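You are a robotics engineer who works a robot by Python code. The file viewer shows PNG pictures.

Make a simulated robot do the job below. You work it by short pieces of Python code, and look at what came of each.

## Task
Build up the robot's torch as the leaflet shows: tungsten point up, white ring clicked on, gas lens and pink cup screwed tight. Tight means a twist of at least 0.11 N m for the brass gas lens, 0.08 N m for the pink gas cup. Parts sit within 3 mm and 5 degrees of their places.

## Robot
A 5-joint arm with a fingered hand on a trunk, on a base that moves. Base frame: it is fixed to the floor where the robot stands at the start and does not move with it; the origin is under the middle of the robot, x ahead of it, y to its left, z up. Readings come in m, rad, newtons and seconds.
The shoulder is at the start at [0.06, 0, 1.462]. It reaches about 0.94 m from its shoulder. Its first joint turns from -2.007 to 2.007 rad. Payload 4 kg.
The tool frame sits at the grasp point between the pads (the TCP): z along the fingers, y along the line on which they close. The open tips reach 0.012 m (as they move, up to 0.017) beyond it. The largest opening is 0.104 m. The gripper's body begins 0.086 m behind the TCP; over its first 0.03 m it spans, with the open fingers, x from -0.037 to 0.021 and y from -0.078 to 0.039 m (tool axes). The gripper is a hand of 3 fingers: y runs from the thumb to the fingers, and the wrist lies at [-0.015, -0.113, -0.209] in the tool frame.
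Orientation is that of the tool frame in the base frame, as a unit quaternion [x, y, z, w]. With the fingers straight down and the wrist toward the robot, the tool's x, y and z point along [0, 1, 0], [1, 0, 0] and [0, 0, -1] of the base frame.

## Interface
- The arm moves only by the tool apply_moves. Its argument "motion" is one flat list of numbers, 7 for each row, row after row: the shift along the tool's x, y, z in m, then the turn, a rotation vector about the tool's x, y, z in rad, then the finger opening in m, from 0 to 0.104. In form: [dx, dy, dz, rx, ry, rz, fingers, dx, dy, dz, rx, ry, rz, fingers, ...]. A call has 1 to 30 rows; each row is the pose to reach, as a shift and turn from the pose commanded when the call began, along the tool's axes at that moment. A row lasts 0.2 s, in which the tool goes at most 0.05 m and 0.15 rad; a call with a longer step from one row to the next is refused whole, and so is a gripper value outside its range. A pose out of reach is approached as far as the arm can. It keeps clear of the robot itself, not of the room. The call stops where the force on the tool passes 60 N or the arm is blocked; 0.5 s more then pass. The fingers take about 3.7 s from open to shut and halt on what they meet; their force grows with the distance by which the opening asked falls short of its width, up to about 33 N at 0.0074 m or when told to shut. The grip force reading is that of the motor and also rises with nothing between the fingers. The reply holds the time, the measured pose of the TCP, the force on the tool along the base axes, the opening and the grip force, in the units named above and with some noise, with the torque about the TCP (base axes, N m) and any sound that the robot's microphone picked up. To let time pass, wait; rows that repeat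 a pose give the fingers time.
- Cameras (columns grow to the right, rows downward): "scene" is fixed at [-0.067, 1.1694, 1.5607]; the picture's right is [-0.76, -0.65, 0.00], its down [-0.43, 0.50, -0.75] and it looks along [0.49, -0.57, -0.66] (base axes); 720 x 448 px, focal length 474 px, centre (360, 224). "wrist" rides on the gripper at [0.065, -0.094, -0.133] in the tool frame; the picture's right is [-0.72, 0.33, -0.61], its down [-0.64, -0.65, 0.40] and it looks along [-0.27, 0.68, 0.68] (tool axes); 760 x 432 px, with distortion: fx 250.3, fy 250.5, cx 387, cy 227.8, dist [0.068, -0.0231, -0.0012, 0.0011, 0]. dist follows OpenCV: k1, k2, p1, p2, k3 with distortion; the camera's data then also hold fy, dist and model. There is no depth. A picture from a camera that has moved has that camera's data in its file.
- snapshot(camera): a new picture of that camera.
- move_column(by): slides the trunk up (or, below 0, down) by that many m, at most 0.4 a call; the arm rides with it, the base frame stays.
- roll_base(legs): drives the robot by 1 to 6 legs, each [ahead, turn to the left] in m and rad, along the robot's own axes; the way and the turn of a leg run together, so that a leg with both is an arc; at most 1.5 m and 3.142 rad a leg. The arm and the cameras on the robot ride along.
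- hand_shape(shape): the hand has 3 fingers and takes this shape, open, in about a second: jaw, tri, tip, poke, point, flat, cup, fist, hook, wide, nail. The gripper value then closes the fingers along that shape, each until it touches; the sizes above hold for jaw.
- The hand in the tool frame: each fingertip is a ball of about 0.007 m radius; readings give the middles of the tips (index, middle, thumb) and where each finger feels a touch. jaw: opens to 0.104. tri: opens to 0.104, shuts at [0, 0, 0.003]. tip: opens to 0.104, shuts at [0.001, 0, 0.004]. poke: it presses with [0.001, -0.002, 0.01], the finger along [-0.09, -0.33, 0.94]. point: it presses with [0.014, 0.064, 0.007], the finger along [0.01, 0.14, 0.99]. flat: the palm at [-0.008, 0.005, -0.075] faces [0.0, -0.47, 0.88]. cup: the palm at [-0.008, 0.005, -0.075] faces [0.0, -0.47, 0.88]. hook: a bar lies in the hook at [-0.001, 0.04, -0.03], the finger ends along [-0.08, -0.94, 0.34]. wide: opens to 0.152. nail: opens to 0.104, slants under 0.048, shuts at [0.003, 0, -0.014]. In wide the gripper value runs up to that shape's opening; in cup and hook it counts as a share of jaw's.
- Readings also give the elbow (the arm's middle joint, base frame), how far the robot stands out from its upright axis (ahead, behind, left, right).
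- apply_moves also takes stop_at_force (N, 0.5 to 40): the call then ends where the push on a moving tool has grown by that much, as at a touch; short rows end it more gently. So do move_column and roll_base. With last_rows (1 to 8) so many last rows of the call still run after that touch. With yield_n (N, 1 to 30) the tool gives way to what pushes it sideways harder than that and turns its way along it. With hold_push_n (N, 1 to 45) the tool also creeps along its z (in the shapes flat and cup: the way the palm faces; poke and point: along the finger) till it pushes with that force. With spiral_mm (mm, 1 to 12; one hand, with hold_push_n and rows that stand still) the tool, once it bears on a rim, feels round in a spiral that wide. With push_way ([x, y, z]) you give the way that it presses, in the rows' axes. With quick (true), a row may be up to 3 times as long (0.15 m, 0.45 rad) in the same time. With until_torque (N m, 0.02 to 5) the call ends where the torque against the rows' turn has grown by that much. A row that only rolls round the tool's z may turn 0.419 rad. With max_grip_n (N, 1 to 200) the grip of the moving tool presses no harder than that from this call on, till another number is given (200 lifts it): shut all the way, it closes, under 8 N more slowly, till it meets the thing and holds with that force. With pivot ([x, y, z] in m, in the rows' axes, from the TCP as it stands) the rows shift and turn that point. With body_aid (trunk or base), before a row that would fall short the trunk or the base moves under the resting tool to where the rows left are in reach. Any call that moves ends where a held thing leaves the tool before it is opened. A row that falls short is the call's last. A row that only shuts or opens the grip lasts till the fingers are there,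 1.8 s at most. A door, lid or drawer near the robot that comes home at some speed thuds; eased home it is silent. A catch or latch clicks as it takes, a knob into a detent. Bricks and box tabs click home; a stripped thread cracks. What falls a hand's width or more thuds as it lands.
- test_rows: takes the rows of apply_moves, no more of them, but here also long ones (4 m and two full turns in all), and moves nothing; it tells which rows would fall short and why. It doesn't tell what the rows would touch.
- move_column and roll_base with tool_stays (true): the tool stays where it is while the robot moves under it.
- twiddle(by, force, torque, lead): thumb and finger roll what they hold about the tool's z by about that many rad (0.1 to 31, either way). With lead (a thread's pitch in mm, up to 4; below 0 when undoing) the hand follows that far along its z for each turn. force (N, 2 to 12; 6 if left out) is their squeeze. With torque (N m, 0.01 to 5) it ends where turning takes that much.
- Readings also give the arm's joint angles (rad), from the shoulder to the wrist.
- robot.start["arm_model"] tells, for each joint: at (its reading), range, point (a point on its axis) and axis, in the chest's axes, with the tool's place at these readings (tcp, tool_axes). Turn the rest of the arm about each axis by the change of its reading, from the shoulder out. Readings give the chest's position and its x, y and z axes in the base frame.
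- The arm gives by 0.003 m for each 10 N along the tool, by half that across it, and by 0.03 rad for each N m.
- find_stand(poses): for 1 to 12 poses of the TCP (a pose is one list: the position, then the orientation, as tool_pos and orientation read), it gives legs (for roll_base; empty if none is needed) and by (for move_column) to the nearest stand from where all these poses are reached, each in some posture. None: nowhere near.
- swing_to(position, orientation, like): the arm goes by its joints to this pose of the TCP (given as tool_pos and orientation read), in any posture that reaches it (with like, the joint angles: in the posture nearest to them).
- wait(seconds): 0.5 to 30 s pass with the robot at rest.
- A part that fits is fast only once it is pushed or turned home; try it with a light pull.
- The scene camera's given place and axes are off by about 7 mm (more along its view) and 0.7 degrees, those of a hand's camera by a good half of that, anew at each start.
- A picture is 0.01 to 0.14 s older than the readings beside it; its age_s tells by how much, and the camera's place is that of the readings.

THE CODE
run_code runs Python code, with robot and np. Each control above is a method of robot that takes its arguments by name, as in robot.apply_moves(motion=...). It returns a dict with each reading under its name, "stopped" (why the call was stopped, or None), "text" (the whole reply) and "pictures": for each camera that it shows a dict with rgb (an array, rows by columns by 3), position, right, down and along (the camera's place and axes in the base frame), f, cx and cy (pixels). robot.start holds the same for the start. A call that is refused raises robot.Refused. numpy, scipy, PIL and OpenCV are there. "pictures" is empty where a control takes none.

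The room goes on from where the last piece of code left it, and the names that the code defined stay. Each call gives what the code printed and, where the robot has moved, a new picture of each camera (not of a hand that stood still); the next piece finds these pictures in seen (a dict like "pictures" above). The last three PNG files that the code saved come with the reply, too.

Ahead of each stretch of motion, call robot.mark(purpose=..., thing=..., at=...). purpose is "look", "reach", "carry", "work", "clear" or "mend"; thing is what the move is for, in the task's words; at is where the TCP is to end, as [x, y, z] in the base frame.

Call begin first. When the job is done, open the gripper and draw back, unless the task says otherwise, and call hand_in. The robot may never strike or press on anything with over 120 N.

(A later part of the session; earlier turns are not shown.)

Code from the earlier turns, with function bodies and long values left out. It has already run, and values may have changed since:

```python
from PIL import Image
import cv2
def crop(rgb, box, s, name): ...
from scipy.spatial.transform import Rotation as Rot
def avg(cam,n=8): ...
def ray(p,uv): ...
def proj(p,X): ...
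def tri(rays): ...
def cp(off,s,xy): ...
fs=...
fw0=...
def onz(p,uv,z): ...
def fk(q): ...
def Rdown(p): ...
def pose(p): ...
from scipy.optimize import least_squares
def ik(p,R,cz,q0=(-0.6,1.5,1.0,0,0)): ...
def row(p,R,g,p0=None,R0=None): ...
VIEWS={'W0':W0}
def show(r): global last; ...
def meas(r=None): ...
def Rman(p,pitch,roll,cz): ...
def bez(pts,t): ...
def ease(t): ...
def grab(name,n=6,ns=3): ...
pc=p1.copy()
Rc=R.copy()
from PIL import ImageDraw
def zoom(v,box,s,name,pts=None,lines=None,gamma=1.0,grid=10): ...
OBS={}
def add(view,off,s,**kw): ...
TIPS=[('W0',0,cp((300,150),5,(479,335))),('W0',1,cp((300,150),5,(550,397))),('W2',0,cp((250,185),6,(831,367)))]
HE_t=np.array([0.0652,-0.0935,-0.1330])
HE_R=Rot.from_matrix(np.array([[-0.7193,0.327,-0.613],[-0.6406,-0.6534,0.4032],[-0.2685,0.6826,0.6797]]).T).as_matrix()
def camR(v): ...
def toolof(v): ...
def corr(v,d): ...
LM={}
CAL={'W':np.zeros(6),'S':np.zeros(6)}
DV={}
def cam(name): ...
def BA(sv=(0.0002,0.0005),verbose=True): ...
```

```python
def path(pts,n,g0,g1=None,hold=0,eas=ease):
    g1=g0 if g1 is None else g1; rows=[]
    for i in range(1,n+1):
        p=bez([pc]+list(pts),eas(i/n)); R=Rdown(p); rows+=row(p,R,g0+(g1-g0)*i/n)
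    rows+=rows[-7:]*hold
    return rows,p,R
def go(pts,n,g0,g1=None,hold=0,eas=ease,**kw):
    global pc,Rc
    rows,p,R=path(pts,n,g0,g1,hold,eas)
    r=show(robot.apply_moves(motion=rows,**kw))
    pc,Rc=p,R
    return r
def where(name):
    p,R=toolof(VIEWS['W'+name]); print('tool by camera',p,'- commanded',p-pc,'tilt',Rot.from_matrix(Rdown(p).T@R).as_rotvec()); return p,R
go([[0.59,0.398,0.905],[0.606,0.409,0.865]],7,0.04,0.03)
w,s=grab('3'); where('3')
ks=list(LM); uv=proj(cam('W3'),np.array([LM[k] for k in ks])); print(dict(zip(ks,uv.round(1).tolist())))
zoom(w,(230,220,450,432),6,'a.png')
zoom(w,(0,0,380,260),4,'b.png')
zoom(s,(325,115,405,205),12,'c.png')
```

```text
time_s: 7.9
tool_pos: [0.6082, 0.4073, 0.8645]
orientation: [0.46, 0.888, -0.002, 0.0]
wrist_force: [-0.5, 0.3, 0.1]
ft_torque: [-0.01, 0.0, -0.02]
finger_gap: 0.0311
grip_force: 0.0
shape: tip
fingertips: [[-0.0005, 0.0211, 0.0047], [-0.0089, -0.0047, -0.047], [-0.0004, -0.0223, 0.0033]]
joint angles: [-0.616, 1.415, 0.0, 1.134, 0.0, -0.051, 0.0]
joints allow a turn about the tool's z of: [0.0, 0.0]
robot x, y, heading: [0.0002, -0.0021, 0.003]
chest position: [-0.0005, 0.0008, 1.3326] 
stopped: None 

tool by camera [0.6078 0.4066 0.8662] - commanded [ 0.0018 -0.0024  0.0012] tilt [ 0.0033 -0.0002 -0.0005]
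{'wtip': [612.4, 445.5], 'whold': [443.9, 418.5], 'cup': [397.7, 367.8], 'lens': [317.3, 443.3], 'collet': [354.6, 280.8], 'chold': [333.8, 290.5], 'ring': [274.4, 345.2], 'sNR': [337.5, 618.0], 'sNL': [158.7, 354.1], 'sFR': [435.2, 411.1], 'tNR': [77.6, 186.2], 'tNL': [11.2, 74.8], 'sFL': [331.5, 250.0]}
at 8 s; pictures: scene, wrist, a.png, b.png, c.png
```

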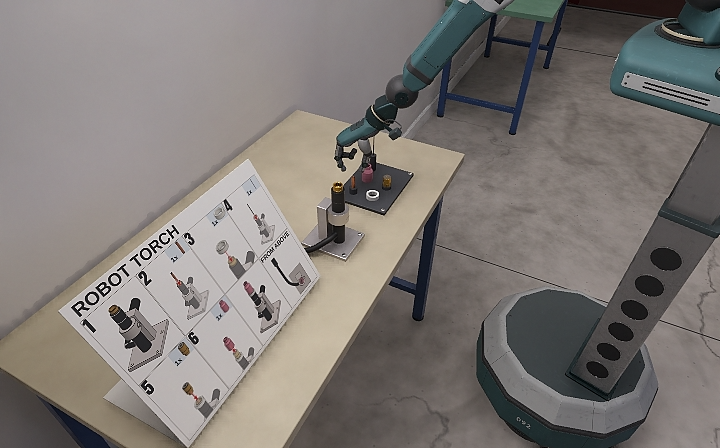

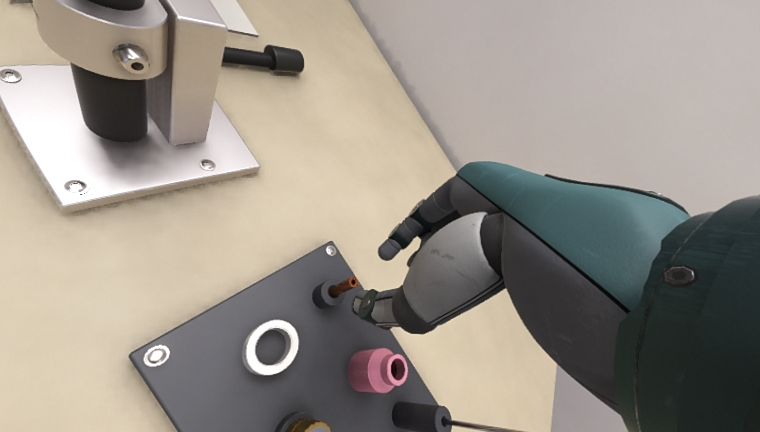

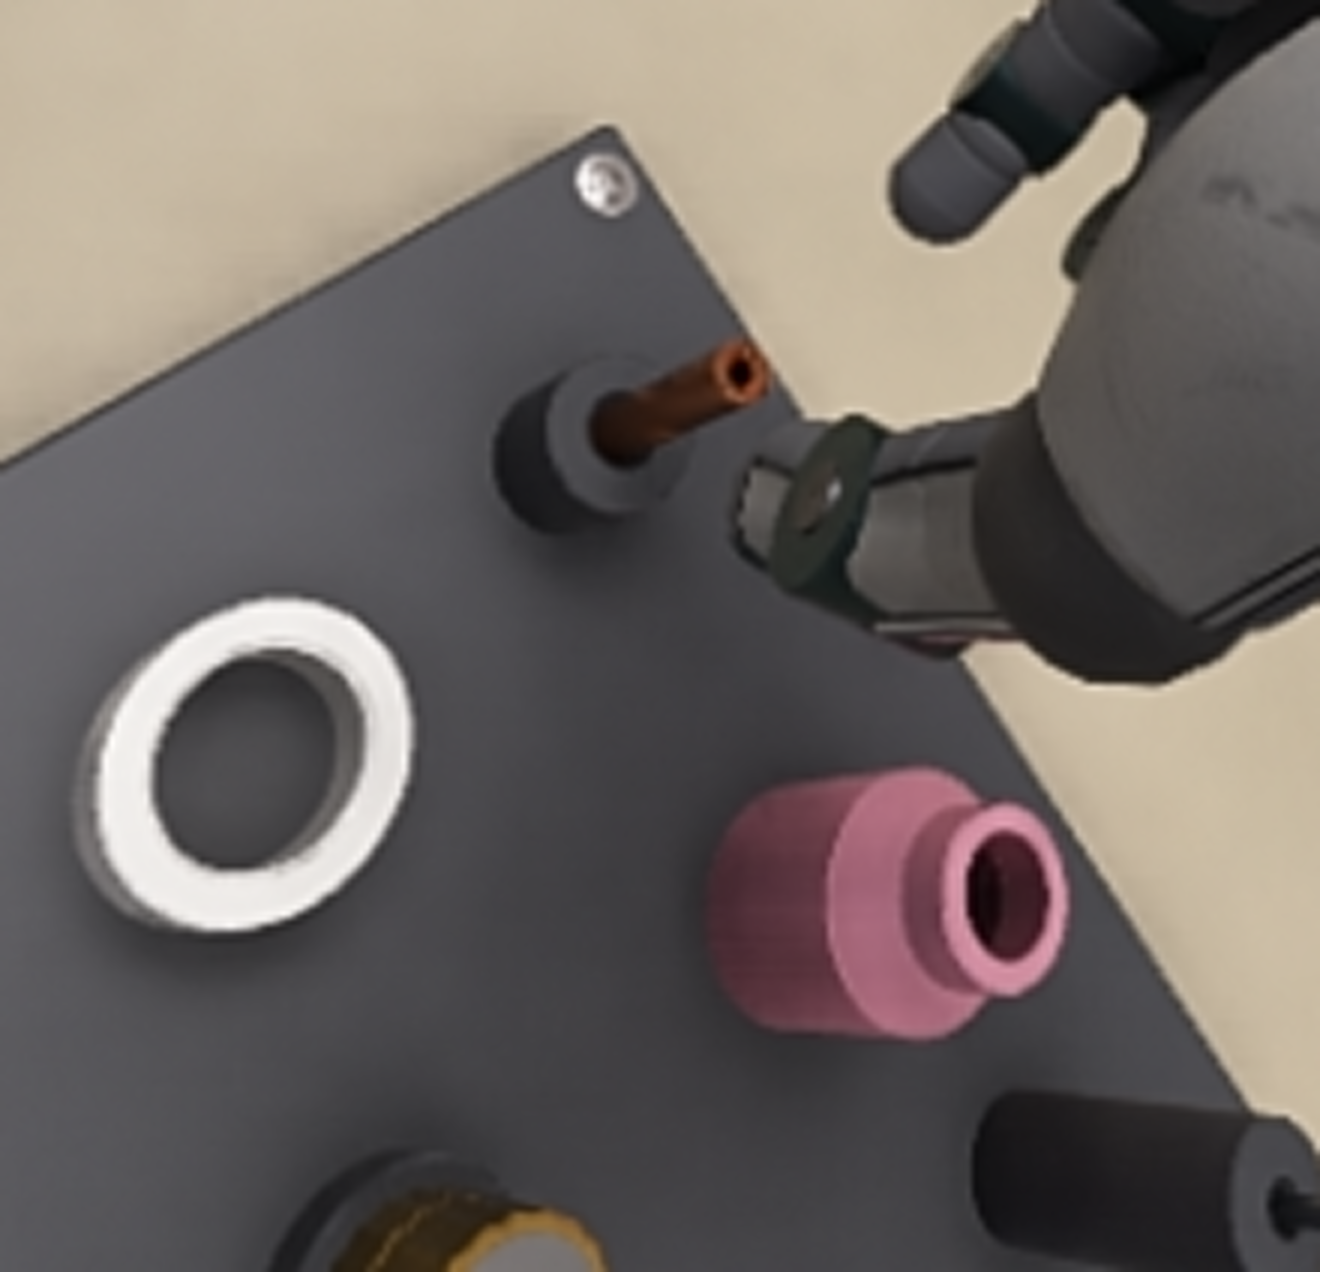

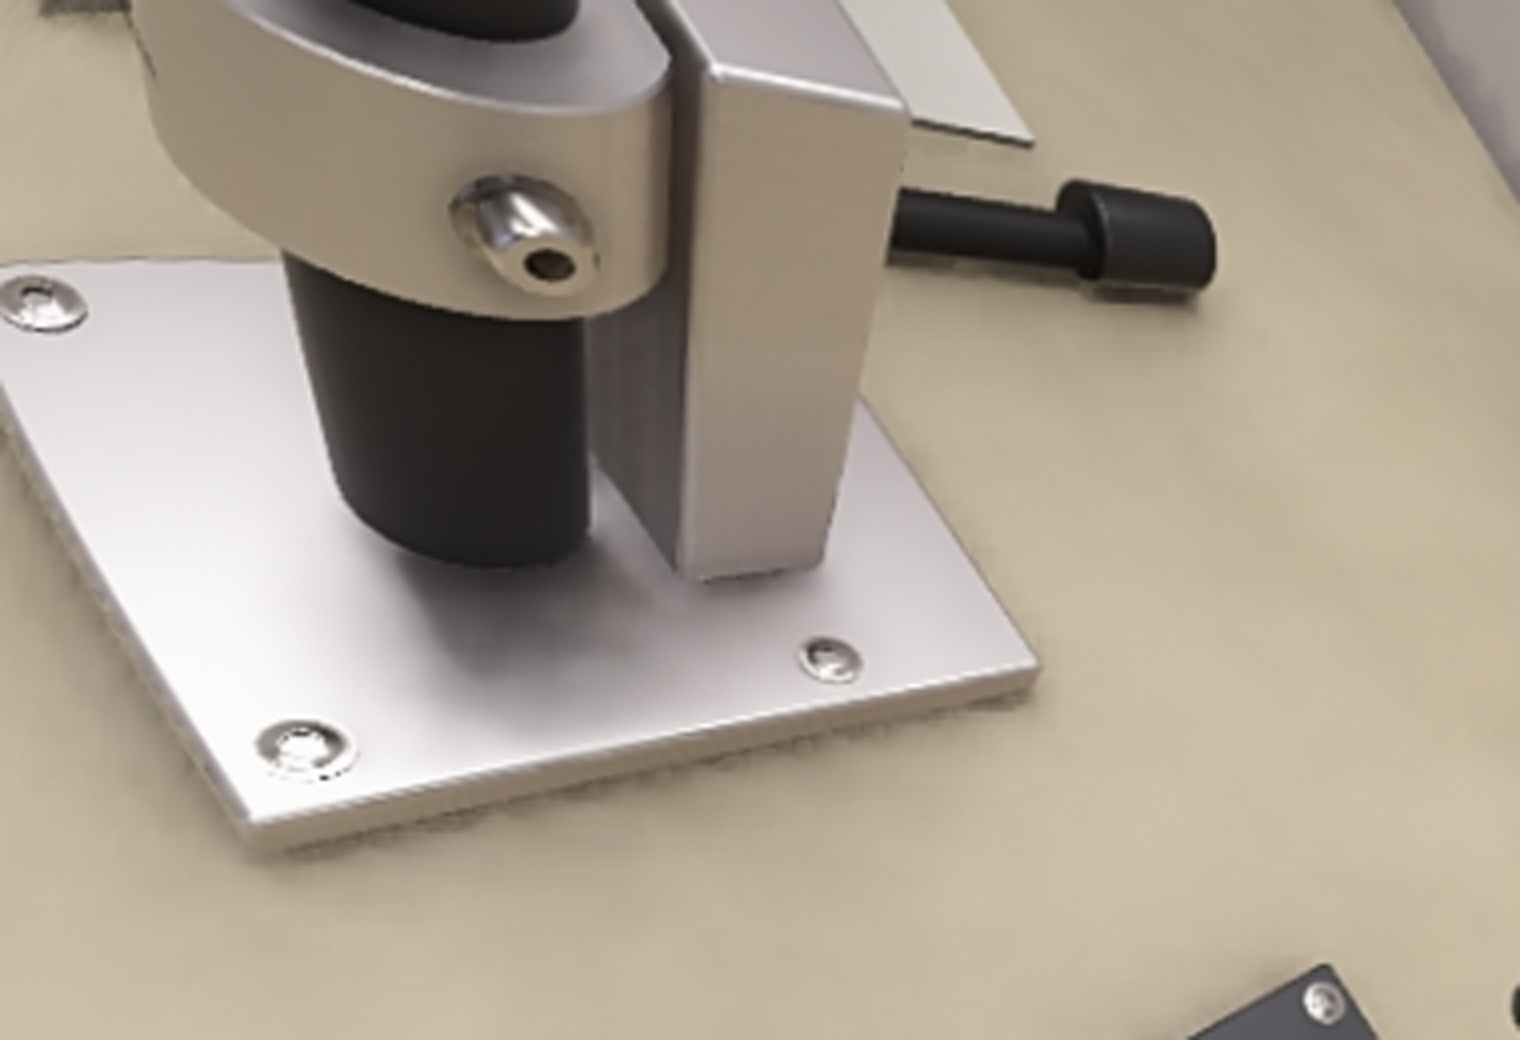

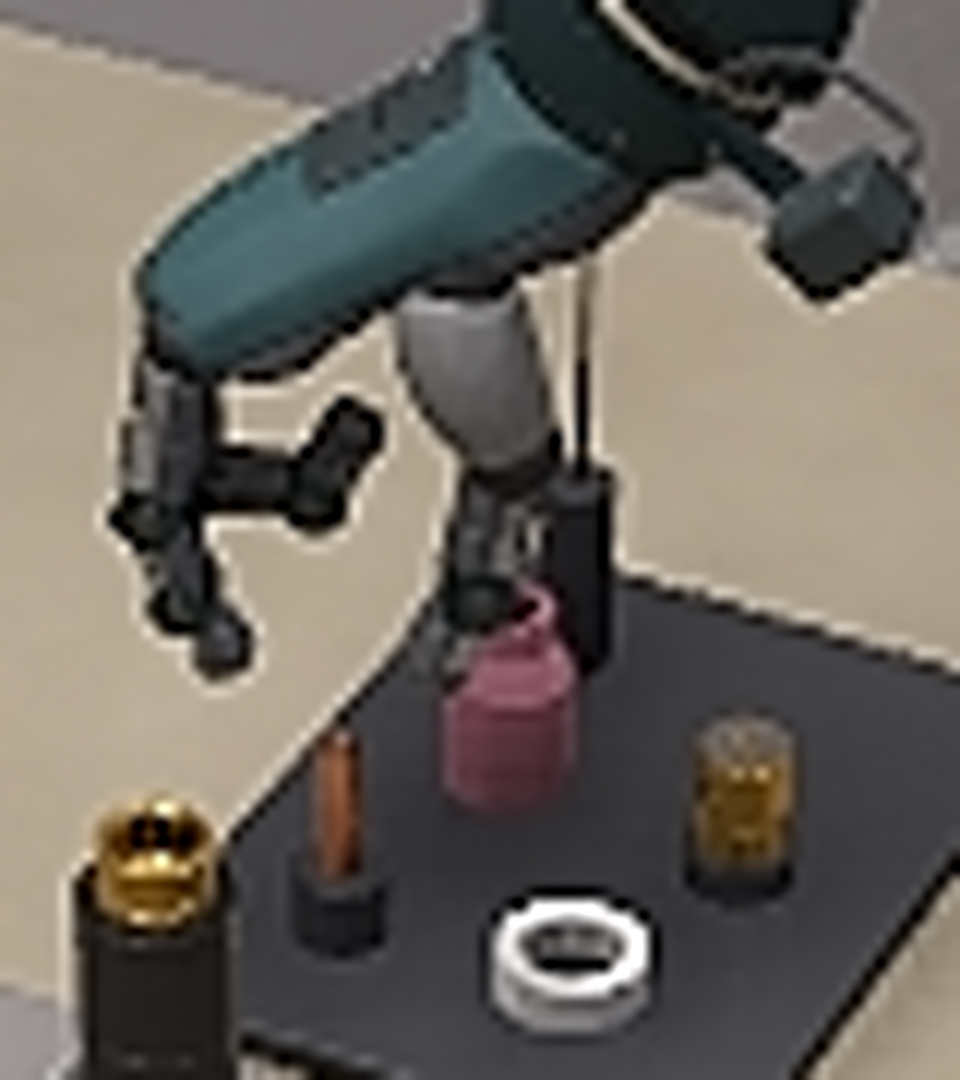

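```python
add('W3',(230,220),6,collet=(741,372),chold=(616,433),ring=(256,762),cup=(1005,897),sFL=(606,185),whold=(1287,1206))
add('W3',(0,0),4,tNR=(306,748),tNL=(42,304),tFR=(831,659))
TIPS+= [('W3',0,cp((230,220),6,(942,192))),('S3',0,cp((325,115),12,(222,648)))]
OBS['S0'].pop('collet');OBS['S0'].pop('chold')
BA(sv=(0.001,0.003)); print(DV)
BA(sv=(0.0001,0.0002)); print(DV)
rd=last; T=fk(rd['joint angles']); print(T[:3,3]+rd['chest position'])
zoom(VIEWS['W3'],(120,325,200,385),10,'a.png',pts=proj(cam('W3'),LM['sNL']))
def tipsuv(name):
    p,R=toolof(VIEWS['W'+name[1:]]); return proj(cam(name),p+np.array(VIEWS[name]['read']['fingertips'])@R.T)
def tile(ims,name,cols=2):
    w=max(i.width for i in ims);h=max(i.height for i in ims); rows=(len(ims)+cols-1)//cols
    o=Image.new('RGB',(w*cols,h*rows))
    for k,i in enumerate(ims): o.paste(i,((k%cols)*w,(k//cols)*h))
    o.save(name)
ims=[]
for n in ('S0','S1','S2','S3'):
    uv=tipsuv(n); c=uv[[0,2]].mean(0).astype(int); print(n,c[0]-30,c[1]-30,uv)
    ims.append(zoom(VIEWS[n],(c[0]-30,c[1]-30,c[0]+30,c[1]+30),10,None,pts=uv,gamma=0.7))
tile(ims,'b.png')
```

```text
S0 wtip(0.1,0.1) whold(-0.1,-0.1) cup(0.1,0.3) lens(-0.0,-0.2) ring(0.2,-0.1) sNR(-0.2,-0.3) sNL(0.1,0.2) sFR(-0.1,0.1) tNR(-0.1,0.0) tNL(-0.1,0.0)
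W0 wtip(0.1,-0.1) whold(-0.1,0.0) cup(0.0,0.2) lens(0.2,0.2) collet(-0.1,0.1) chold(-0.2,-0.0) ring(-0.0,-0.3) sNR(0.1,-0.0) sFR(-0.2,-0.2) sFL(0.2,0.1)
W1 wtip(-0.1,0.0) whold(0.3,-0.1) cup(0.2,-0.2) lens(-0.3,-0.1) collet(-0.0,-0.0) chold(0.0,0.0) ring(-0.2,0.3) sNR(0.1,-0.2) sFR(0.2,0.3) sFL(-0.1,0.3) sNL(0.0,-0.2)
W2 cup(0.1,-0.2) lens(0.1,0.0) collet(0.0,-0.1) chold(-0.2,0.1) ring(0.0,0.1) sNR(-0.2,0.1) sFL(-0.2,-0.2) sNL(0.1,0.1) tNR(0.0,0.0) tNL(-0.0,0.1) tFR(0.2,-0.2)
W3 collet(0.1,0.1) chold(0.2,-0.0) ring(0.1,-0.0) cup(-0.1,0.0) sFL(-0.1,-0.1) whold(-0.1,0.0) tNR(-0.0,0.0) tNL(-0.0,-0.0) tFR(-0.1,0.1)
tip W0 0 [ 0.0656 -0.9362]
tip W0 1 [-0.3377 -0.1938]
tip W2 0 [1.0743 0.862 ]
tip W3 0 [-0.7921  0.5343]
tip S3 0 [ 0.7788 -0.2657]
cost 16.54113899039868
W [ 0.0008  0.0042 -0.0006  0.0015  0.0009 -0.0009] +- [0.0008 0.0008 0.0019 0.003  0.0031 0.0026]
S [ 0.0008  0.0004  0.0056  0.0051  0.0002 -0.013 ] +- [0.0049 0.0044 0.0056 0.0036 0.0043 0.0049]
wtip [0.6314 0.2919 0.9401] +- [0.0022 0.001  0.0014]
whold [0.6317 0.2927 0.8404] +- [0.002  0.0009 0.0016]
cup [0.612  0.3395 0.8374] +- [0.0019 0.0009 0.0016]
lens [0.5494 0.3335 0.8268] +- [0.0018 0.0008 0.0015]
ring [0.5501 0.3904 0.8025] +- [0.0018 0.0009 0.0016]
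sNR [0.541  0.238  0.7919] +- [0.002  0.0008 0.0016]
sNL [0.4973 0.4142 0.7919] +- [0.0017 0.001  0.0016]
sFR [0.6678 0.2701 0.792 ] +- [0.0023 0.001  0.0016]
tNR [0.4819 0.5226 0.7913] +- [0.0017 0.0012 0.0018]
tNL [0.4625 0.6006 0.7913] +- [0.0017 0.0015 0.0018]
collet [0.6018 0.4081 0.8411] +- [0.0019 0.001  0.0016]
chold [0.6021 0.4083 0.808 ] +- [0.0019 0.001  0.0017]
sFL [0.6246 0.4458 0.792 ] +- [0.0019 0.0011 0.0016]
tFR [0.5497 0.5396 0.7913] +- [0.0018 0.0013 0.0018]
{'W0': array([ 0.0003,  0.    ,  0.0006, -0.0004,  0.0018,  0.0001]), 'W1': array([ 0.0003, -0.0006, -0.001 , -0.0001,  0.0012, -0.0009]), 'W2': array([-0.0004,  0.0001,  0.    ,  0.    , -0.0006, -0.0002]), 'W3': array([-0.0001,  0.0003,  0.0004,  0.0015, -0.0021,  0.0009])}
S0 wtip(0.0,0.1) whold(0.0,-0.2) cup(0.2,0.3) lens(-0.1,-0.1) ring(0.2,-0.1) sNR(-0.2,-0.3) sNL(0.0,0.2) sFR(-0.2,0.1) tNR(-0.1,0.0) tNL(-0.0,-0.0)
W0 wtip(0.2,0.1) whold(0.0,0.1) cup(0.2,0.3) lens(0.3,0.2) collet(0.1,0.2) chold(0.0,0.0) ring(0.1,-0.3) sNR(0.1,0.0) sFR(-0.2,-0.1) sFL(0.5,0.1)
W1 wtip(-0.2,-0.1) whold(0.3,-0.2) cup(0.1,-0.3) lens(-0.4,-0.2) collet(-0.2,-0.1) chold(-0.1,-0.1) ring(-0.4,0.1) sNR(-0.0,-0.2) sFR(0.1,0.4) sFL(-0.2,0.2) sNL(0.0,-0.5)
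W2 cup(-0.0,0.0) lens(0.1,0.0) collet(-0.1,0.0) chold(-0.3,0.3) ring(-0.1,0.3) sNR(-0.1,0.1) sFL(-0.3,-0.1) sNL(0.1,0.2) tNR(-0.0,0.2) tNL(0.1,0.4) tFR(0.0,-0.0)
W3 collet(0.2,0.0) chold(0.3,-0.1) ring(0.2,-0.0) cup(-0.1,-0.1) sFL(-0.1,-0.2) whold(-0.2,-0.0) tNR(-0.0,-0.1) tNL(-0.1,-0.2) tFR(-0.0,0.0)
tip W0 0 [ 0.1074 -1.0736]
tip W0 1 [-0.1937 -0.1517]
tip W2 0 [1.059  0.9843]
tip W3 0 [-0.8466  0.7092]
tip S3 0 [ 1.4449 -0.368 ]
cost 38.14038087026866
W [ 0.0003  0.0049  0.0016  0.0045  0.0034 -0.0025] +- [0.0005 0.0005 0.0011 0.0014 0.0013 0.0012]
S [ 0.0021  0.0007  0.0073  0.0053 -0.0022 -0.0135] +- [0.0047 0.0043 0.0046 0.0036 0.0041 0.004 ]
wtip [0.6338 0.2923 0.939 ] +- [0.0014 0.0007 0.0009]
whold [0.634  0.2926 0.8393] +- [0.0011 0.0005 0.0009]
cup [0.6143 0.3396 0.8362] +- [0.001  0.0005 0.001 ]
lens [0.5519 0.3336 0.8252] +- [0.001  0.0005 0.001 ]
ring [0.5523 0.3904 0.801 ] +- [0.0009 0.0004 0.001 ]
sNR [0.5438 0.238  0.7903] +- [0.0011 0.0005 0.001 ]
sNL [0.4997 0.4141 0.7903] +- [0.0009 0.0005 0.001 ]
sFR [0.6709 0.2703 0.7905] +- [0.0014 0.0006 0.001 ]
tNR [0.484  0.5224 0.7899] +- [0.0007 0.0005 0.0011]
tNL [0.4645 0.6002 0.7899] +- [0.0007 0.0007 0.0011]
collet [0.604  0.4083 0.8397] +- [0.001  0.0005 0.001 ]
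chold [0.6045 0.4085 0.8066] +- [0.001  0.0005 0.0011]
sFL [0.6271 0.4462 0.7905] +- [0.0009 0.0005 0.001 ]
tFR [0.5517 0.5397 0.7899] +- [0.0008 0.0006 0.0011]
{'W0': array([ 0.0001,  0.    ,  0.0002, -0.0002,  0.0006, -0.    ]), 'W1': array([-0.0001, -0.0001, -0.0002,  0.0003, -0.0004,  0.    ]), 'W2': array([-0.0001,  0.0002,  0.    , -0.0002, -0.0001, -0.0001]), 'W3': array([ 0.    , -0.0001,  0.    ,  0.0001,  0.    ,  0.    ])}
[0.6084 0.4077 0.8656]
S0 498 64 [[511.2662  78.6724]
 [514.0239  76.9013]
 [545.1605 110.0981]]
S1 487 107 [[502.7758 122.4254]
 [531.7504 125.7037]
 [532.9164 153.3742]]
S2 373 125 [[392.2819 154.472 ]
 [406.4391 135.6127]
 [414.7993 155.7819]]
S3 323 138 [[344.9449 168.632 ]
 [355.2219 150.2742]
 [361.7075 169.2227]]
at 8 s; pictures: a.png, b.png
```

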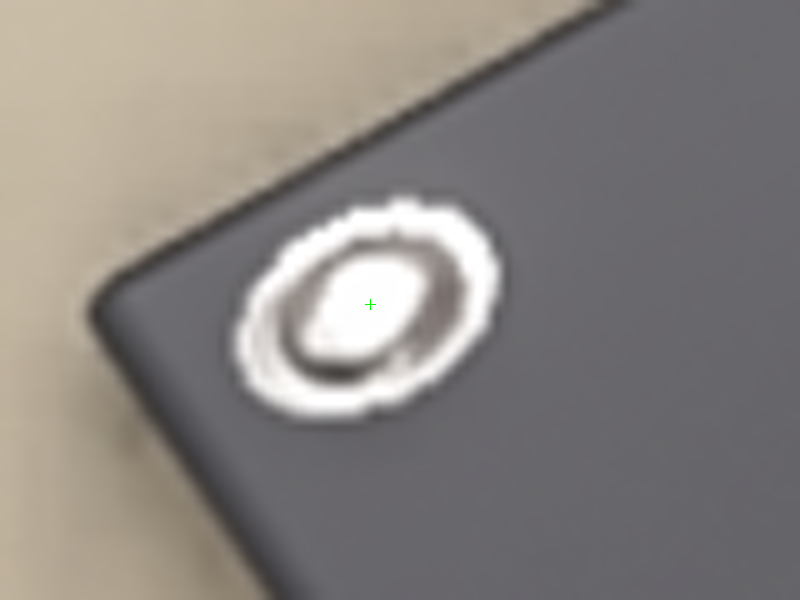

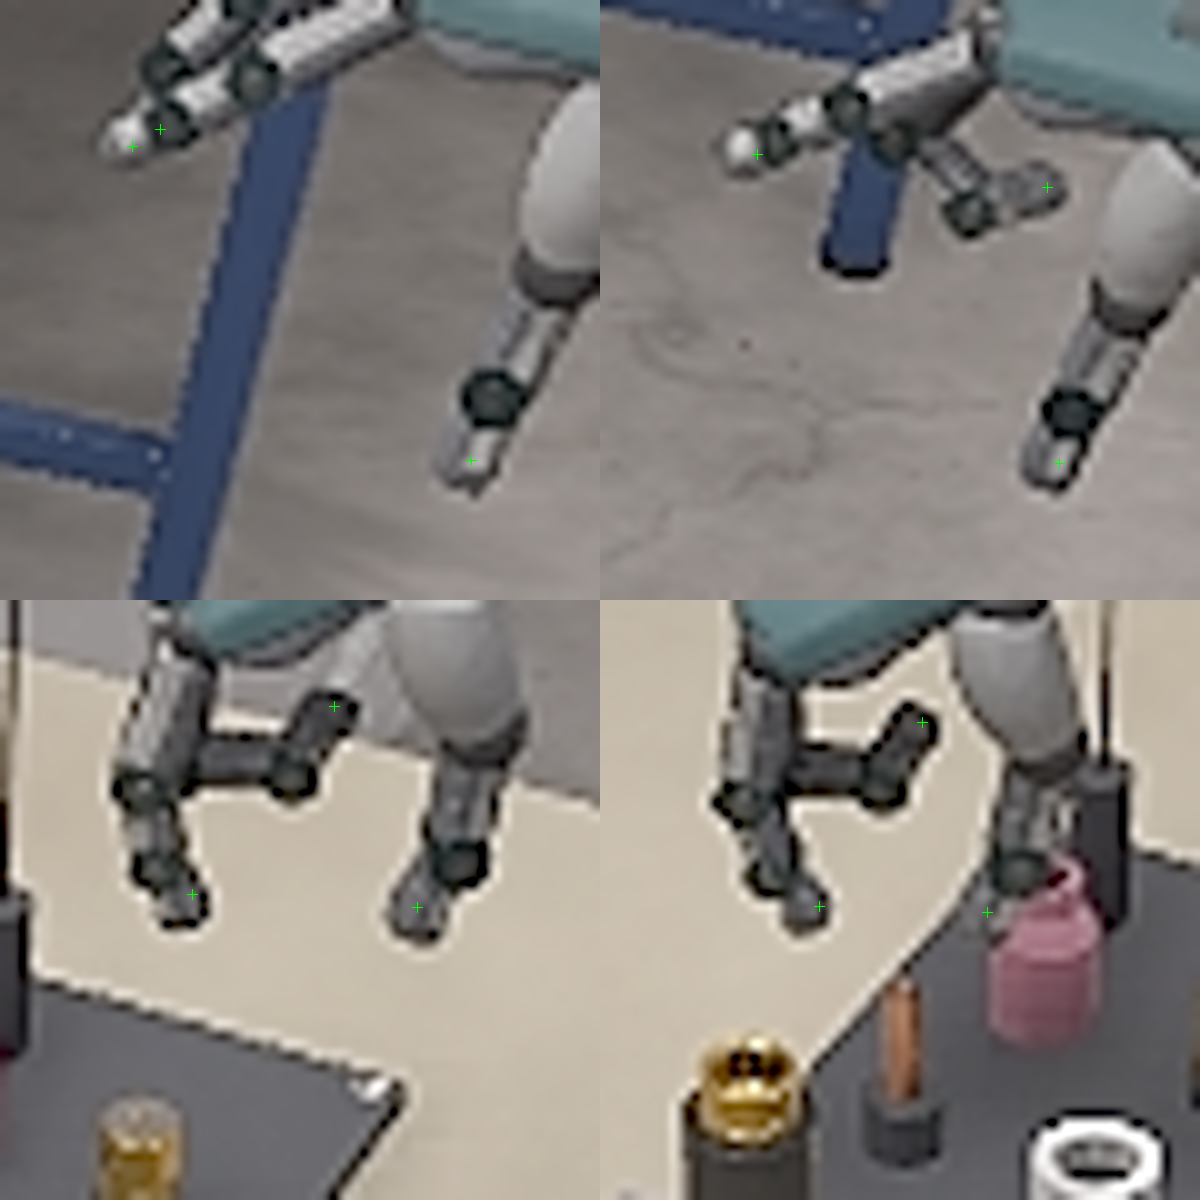

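```python
add('W3',(120,325),10,sNL=(369,307))
TIPS=[t for t in TIPS if t[0][0]=='W']
for n,off,d in (('S0',(498,64),{0:(125,141),2:(463,463)}),('S1',(487,107),{0:(146,155),2:(450,463),1:(441,188)}),('S2',(373,125),{0:(183,303),2:(419,313),1:(332,112)}),('S3',(323,138),{0:(205,308),1:(313,126)})):
    for i,xy in d.items(): TIPS.append((n,i,cp(off,10,xy)))
def tool(name,dv=None):
    dv=DV if dv is None else dv; k='W'+name
    return toolof(corr(VIEWS[k],dv.get(k,np.zeros(6))))
def BA(sv=(0.0005,0.001),verbose=True):
    cnt={}
    for v in OBS:
        for k in OBS[v]: cnt.setdefault(k,[]).append(v)
    ks=[k for k in cnt if len(cnt[k])>1]; ws=[v for v in OBS if v[0]=='W']
    X0=[tri([ray(corr(VIEWS[v],CAL[v[0]]),OBS[v][k]) for v in cnt[k]])[0] for k in ks]
    def un(x): return {'W':x[:6],'S':x[6:12]},dict(zip(ws,x[12:12+6*len(ws)].reshape(-1,6))),dict(zip(ks,x[12+6*len(ws):].reshape(-1,3)))
    def f(x,pr=False):
        c,dv,L=un(x); r=[c['W']/([0.003]*3+[0.006]*3),c['S']/([0.006,0.006,0.01]+[0.012]*3)]
        for v in ws: r.append(dv[v]/([sv[0]]*3+[sv[1]]*3))
        for v in OBS:
            kk=[k for k in OBS[v] if k in L]
            if not kk: continue
            e=proj(corr(VIEWS[v],c[v[0]]+dv.get(v,0)),np.array([L[k] for k in kk]))-np.array([OBS[v][k] for k in kk])
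            r.append(e.ravel()/0.25)
            if pr: print(v,' '.join('%s(%.1f,%.1f)'%(k,*a) for k,a in zip(kk,e)), 'dv',dv.get(v))
        for v,i,uv in TIPS:
            p,R=tool(v[1:],dv); e=proj(corr(VIEWS[v],c[v[0]]+dv.get(v,0)),p+R@VIEWS[v]['read']['fingertips'][i])[0]-uv
            r.append(e/(1.0 if v[0]=='W' else 0.45))
            if pr: print('tip',v,i,e)
        for g in (['sNR','sNL','sFR','sFL'],['tNR','tNL','tFR']):
            z=np.array([L[k][2] for k in g if k in L]); r.append((z-z.mean())/0.0002)
        return np.concatenate(r)
    s=least_squares(f,np.r_[np.zeros(12+6*len(ws)),np.ravel(X0)],loss='soft_l1',f_scale=2,x_scale=0.001)
    c,dv,L=un(s.x); CAL.update(c); LM.update(L); DV.update(dv)
    sd=np.sqrt(np.diag(np.linalg.inv(s.jac.T@s.jac))); cs,_,Ls=un(sd)
    if verbose: f(s.x,True)
    print('cost',s.cost)
    for k in c: print(k,c[k],'+-',cs[k])
    for k in L: print(k,L[k],'+-',Ls[k])
def tipsuv(name):
    p,R=tool(name[1:]); return proj(cam(name),p+np.array(VIEWS[name]['read']['fingertips'])@R.T)
BA()
p,R=tool('3'); print(p,'collet in tool',R.T@(LM['collet']-p),R.T@(LM['chold']-p))
def circ(c,r,n=48): 
    a=np.linspace(0,2*np.pi,n+1); return np.array(c)+r*np.stack([np.cos(a),np.sin(a),0*a],1)
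c3=cam('W3')
L=[circ(LM['collet'],0.0036),circ(LM['collet'],0.0018),circ(LM['chold'],0.0048),circ(LM['ring'],0.016),circ(LM['ring'],0.0105),circ(LM['cup'],0.009),circ(LM['cup'],0.006),circ(LM['cup']-[0,0,0.046],0.0135),circ(LM['cup']-[0,0,0.015],0.0135),circ(LM['lens'],0.010)]
zoom(c3,(230,260,450,432),7,'a.png',lines=[proj(c3,l) for l in L])
```

```text
S0 wtip(0.0,0.1) whold(-0.1,-0.2) cup(0.1,0.3) lens(-0.0,-0.1) ring(0.2,-0.1) sNR(-0.2,-0.3) sNL(0.1,0.2) sFR(-0.1,0.1) tNR(-0.1,0.0) tNL(-0.1,0.0) dv None
W0 wtip(0.1,-0.0) whold(-0.0,0.0) cup(0.1,0.2) lens(0.2,0.2) collet(-0.1,0.2) chold(-0.2,-0.1) ring(-0.0,-0.3) sNR(0.0,-0.0) sFR(-0.3,-0.2) sFL(0.3,0.1) dv [ 0.0003  0.0001  0.0004 -0.0004  0.001   0.0001]
W1 wtip(-0.1,0.0) whold(0.4,-0.1) cup(0.2,-0.2) lens(-0.3,-0.1) collet(-0.1,-0.0) chold(0.0,0.0) ring(-0.3,0.2) sNR(0.1,-0.2) sFR(0.2,0.4) sFL(-0.1,0.4) sNL(0.1,-0.2) dv [ 0.     -0.0004 -0.0004  0.0004 -0.     -0.0001]
W2 cup(0.1,-0.2) lens(0.1,0.0) collet(0.0,-0.1) chold(-0.2,0.1) ring(-0.0,0.1) sNR(-0.1,0.1) sFL(-0.3,-0.2) sNL(0.2,0.1) tNR(0.0,-0.0) tNL(0.1,0.2) tFR(0.1,-0.2) dv [-0.0004  0.0001  0.0001 -0.0001 -0.0001 -0.0001]
W3 collet(0.2,0.1) chold(0.2,0.0) ring(0.2,0.0) cup(-0.1,0.0) sFL(-0.1,-0.1) whold(-0.2,-0.0) tNR(-0.0,0.0) tNL(-0.0,-0.1) tFR(-0.0,0.1) sNL(-0.1,-0.0) dv [-0.      0.      0.0001  0.0004 -0.0006  0.0002]
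tip W0 0 [-0.0407 -0.9482]
tip W0 1 [-0.4544 -0.2165]
tip W2 0 [1.0374 0.8259]
tip W3 0 [-0.8169  0.4966]
tip S0 0 [-0.0728  0.564 ]
tip S0 2 [-0.0159 -0.2147]
tip S1 0 [ 0.3472 -0.0268]
tip S1 2 [0.1085 0.1143]
tip S1 1 [-0.1621 -0.054 ]
tip S2 0 [ 0.3695 -0.4145]
tip S2 2 [-0.7005 -0.12  ]
tip S2 1 [-0.3642 -0.1846]
tip S3 0 [0.6859 0.1543]
tip S3 1 [ 0.1775 -0.03  ]
cost 30.05964117425793
W [ 0.0004  0.0044 -0.0007  0.0021  0.0031 -0.0002] +- [0.0005 0.0006 0.0009 0.002  0.0019 0.0015]
S [-0.0007 -0.0001  0.0085  0.0053  0.0014 -0.0123] +- [0.0034 0.0036 0.0033 0.003  0.0029 0.0017]
wtip [0.6314 0.2919 0.9404] +- [0.001  0.0007 0.0008]
whold [0.6316 0.2924 0.8409] +- [0.001  0.0006 0.0008]
cup [0.6121 0.3393 0.8378] +- [0.0009 0.0006 0.0008]
lens [0.5495 0.3334 0.827 ] +- [0.0009 0.0006 0.0008]
ring [0.5502 0.3903 0.8029] +- [0.0008 0.0006 0.0009]
sNR [0.5411 0.238  0.7922] +- [0.0009 0.0006 0.0008]
sNL [0.4977 0.414  0.7922] +- [0.0008 0.0006 0.0008]
sFR [0.6678 0.2699 0.7924] +- [0.0013 0.0007 0.0009]
tNR [0.4824 0.5223 0.7918] +- [0.0008 0.0007 0.001 ]
tNL [0.4631 0.6001 0.7918] +- [0.0009 0.0009 0.001 ]
collet [0.6019 0.408  0.8415] +- [0.0009 0.0006 0.0009]
chold [0.6023 0.4081 0.8084] +- [0.0009 0.0006 0.0009]
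sFL [0.6249 0.4457 0.7924] +- [0.001  0.0007 0.0009]
tFR [0.55   0.5393 0.7918] +- [0.0009 0.0008 0.001 ]
[0.6078 0.4067 0.8661] collet in tool [ 0.0044 -0.004   0.0246] [ 0.0043 -0.0035  0.0577]
at 8 s; pictures: a.png
```

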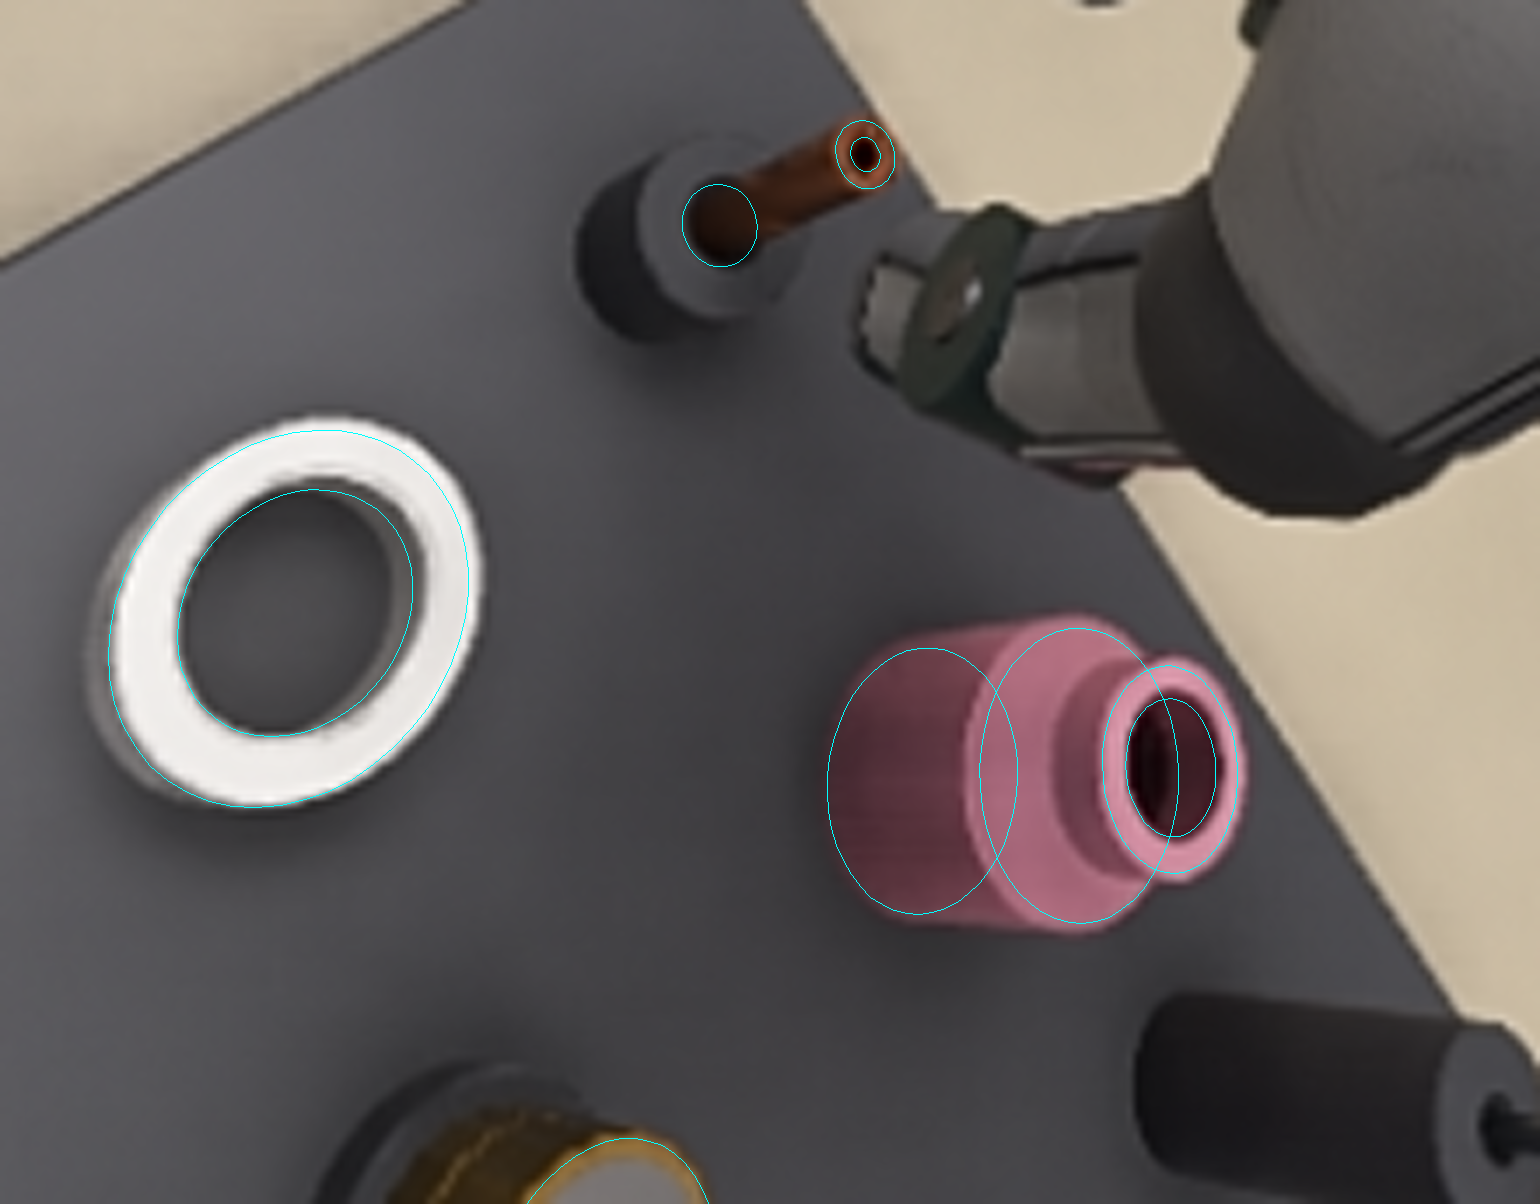

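```python
pc,Rc=tool('3')
go([[0.602,0.408,0.856],[0.602,0.408,0.838]],4,0.03,0.017)
w,s=grab('4'); p,R=where('4'); print('collet in tool',R.T@(LM['collet']-p))
def look(name,wbox=(310,230,430,340),sbox=(325,150,385,205),lines=(),pts=()):
    cw,cs=cam('W'+name),cam('S'+name)
    P_=np.array(list(LM.values())+list(pts))
    zoom(cw,wbox,10,'a.png',pts=np.r_[proj(cw,P_),tipsuv('W'+name)],lines=[proj(cw,l) for l in lines],gamma=0.8)
    zoom(cs,sbox,16,'b.png',pts=np.r_[proj(cs,P_),tipsuv('S'+name)],lines=[proj(cs,l) for l in lines],gamma=0.8)
look('4')
```

```text
time_s: 9.2
tool_pos: [0.603, 0.4096, 0.836]
orientation: [0.455, 0.89, 0.001, 0.001]
wrist_force: [0.0, 0.6, -0.2]
ft_torque: [0.03, 0.02, 0.0]
finger_gap: 0.0151
grip_force: 0.0
shape: tip
fingertips: [[-0.0002, 0.0152, 0.0041], [-0.0089, -0.0047, -0.047], [0.0001, -0.0158, 0.0034]]
joint angles: [-0.625, 1.487, 0.0, 1.082, 0.0, -0.075, 0.0]
joints allow a turn about the tool's z of: [0.0, 0.0]
robot x, y, heading: [0.0002, -0.0021, 0.003]
chest position: [-0.0005, 0.0008, 1.3326] 
stopped: None 

tool by camera [0.602  0.4094 0.8371] - commanded [ 0.      0.0014 -0.0009] tilt [-0.0046 -0.0005  0.0008]
collet in tool [-0.0011 -0.0008 -0.0044]
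at 9 s; pictures: scene, wrist, a.png, b.png
```

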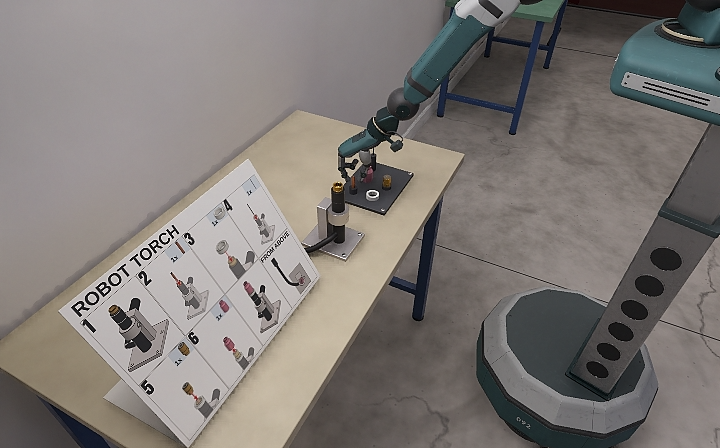

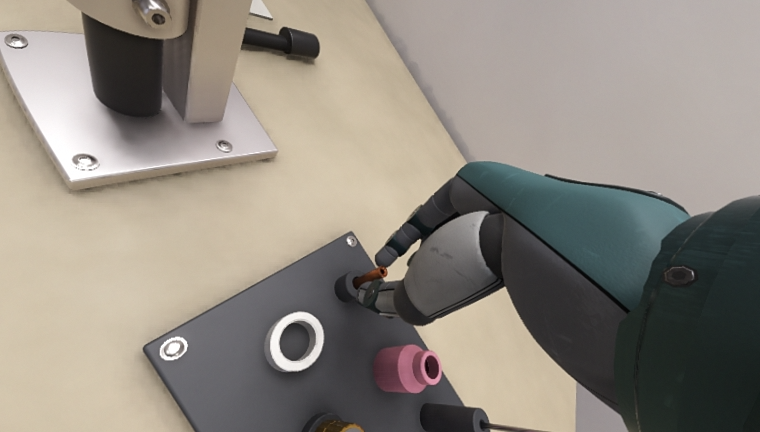

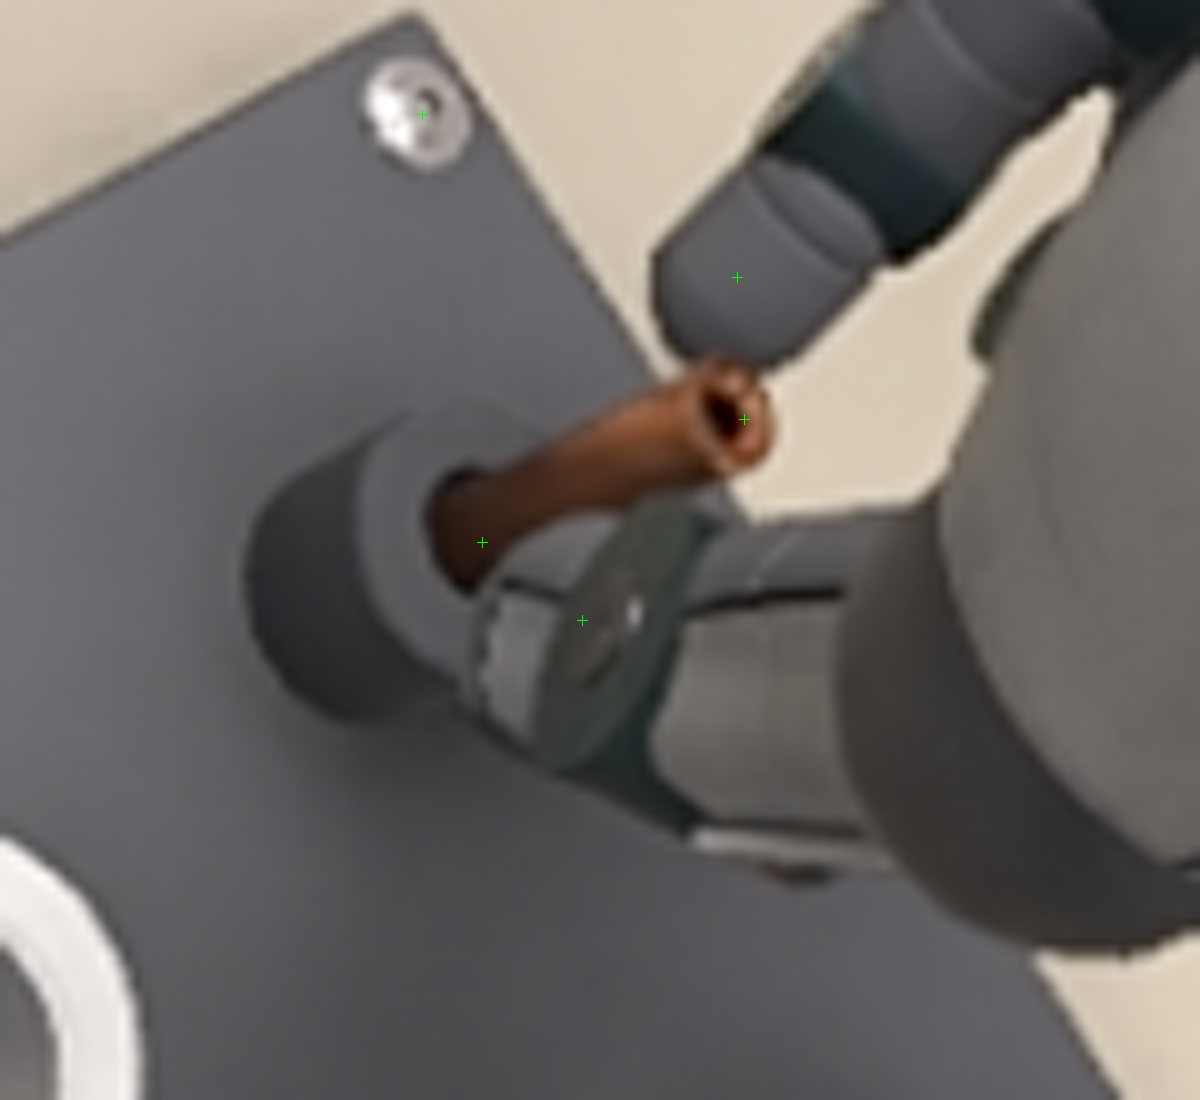

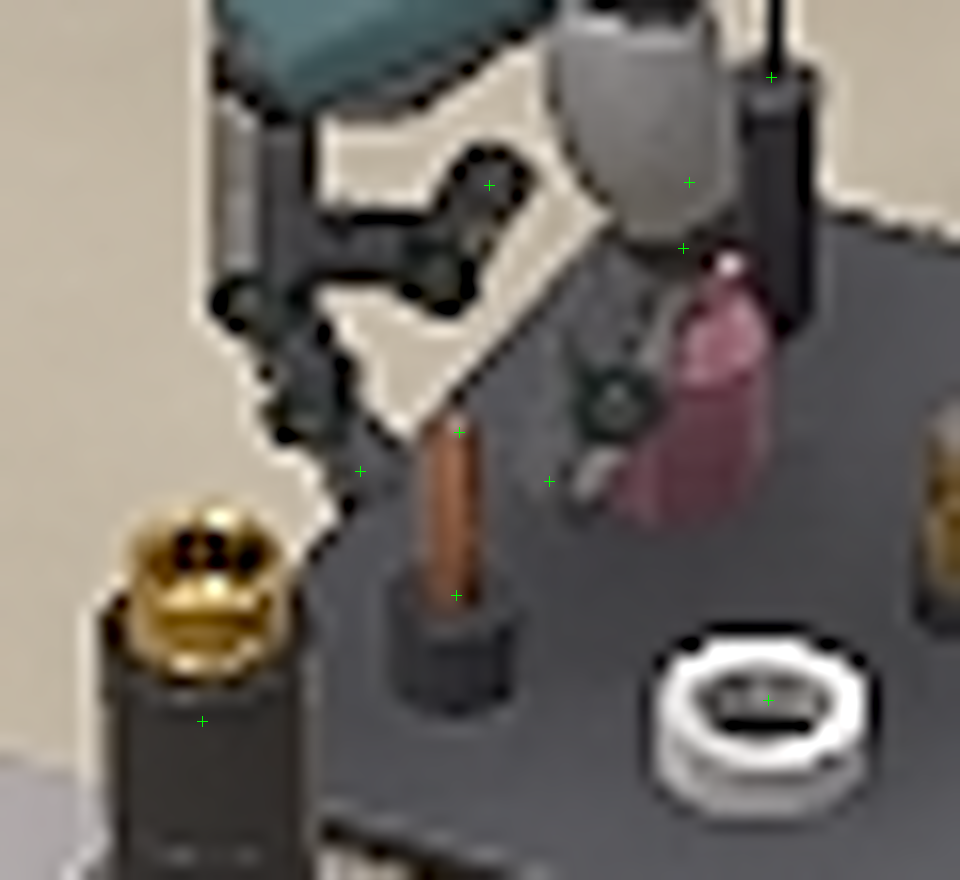

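```python
show(robot.apply_moves(motion=[0,0,0,0,0,0,0.0]*2,max_grip_n=10))
w,s=grab('5'); p,R=where('5'); look('5')
```

```text
time_s: 10.7
tool_pos: [0.603, 0.4096, 0.8359]
orientation: [0.455, 0.89, 0.001, 0.001]
wrist_force: [0.5, -0.5, -0.1]
mean force: [0.17, 0.08, 0.09]
ft_torque: [0.0, 0.01, 0.04]
finger_gap: 0.0001
grip_force: 9.9
shape: tip
fingertips: [[0.0019, 0.0077, 0.0052], [-0.009, -0.004, -0.0531], [-0.0002, -0.0091, 0.0026]]
touch: [[0.0025, 0.0042, 0.0052], -, [-0.0003, -0.0047, 0.0031]]
joint angles: [-0.625, 1.487, 0.0, 1.082, 0.0, -0.077, 0.0]
joints allow a turn about the tool's z of: [0.0, 0.0]
robot x, y, heading: [0.0002, -0.0021, 0.003]
chest position: [-0.0005, 0.0008, 1.3326] 
stopped: None 

tool by camera [0.602  0.4095 0.837 ] - commanded [-0.      0.0015 -0.001 ] tilt [-0.0052 -0.0004  0.0009]
at 11 s; pictures: scene, wrist, a.png, b.png
```

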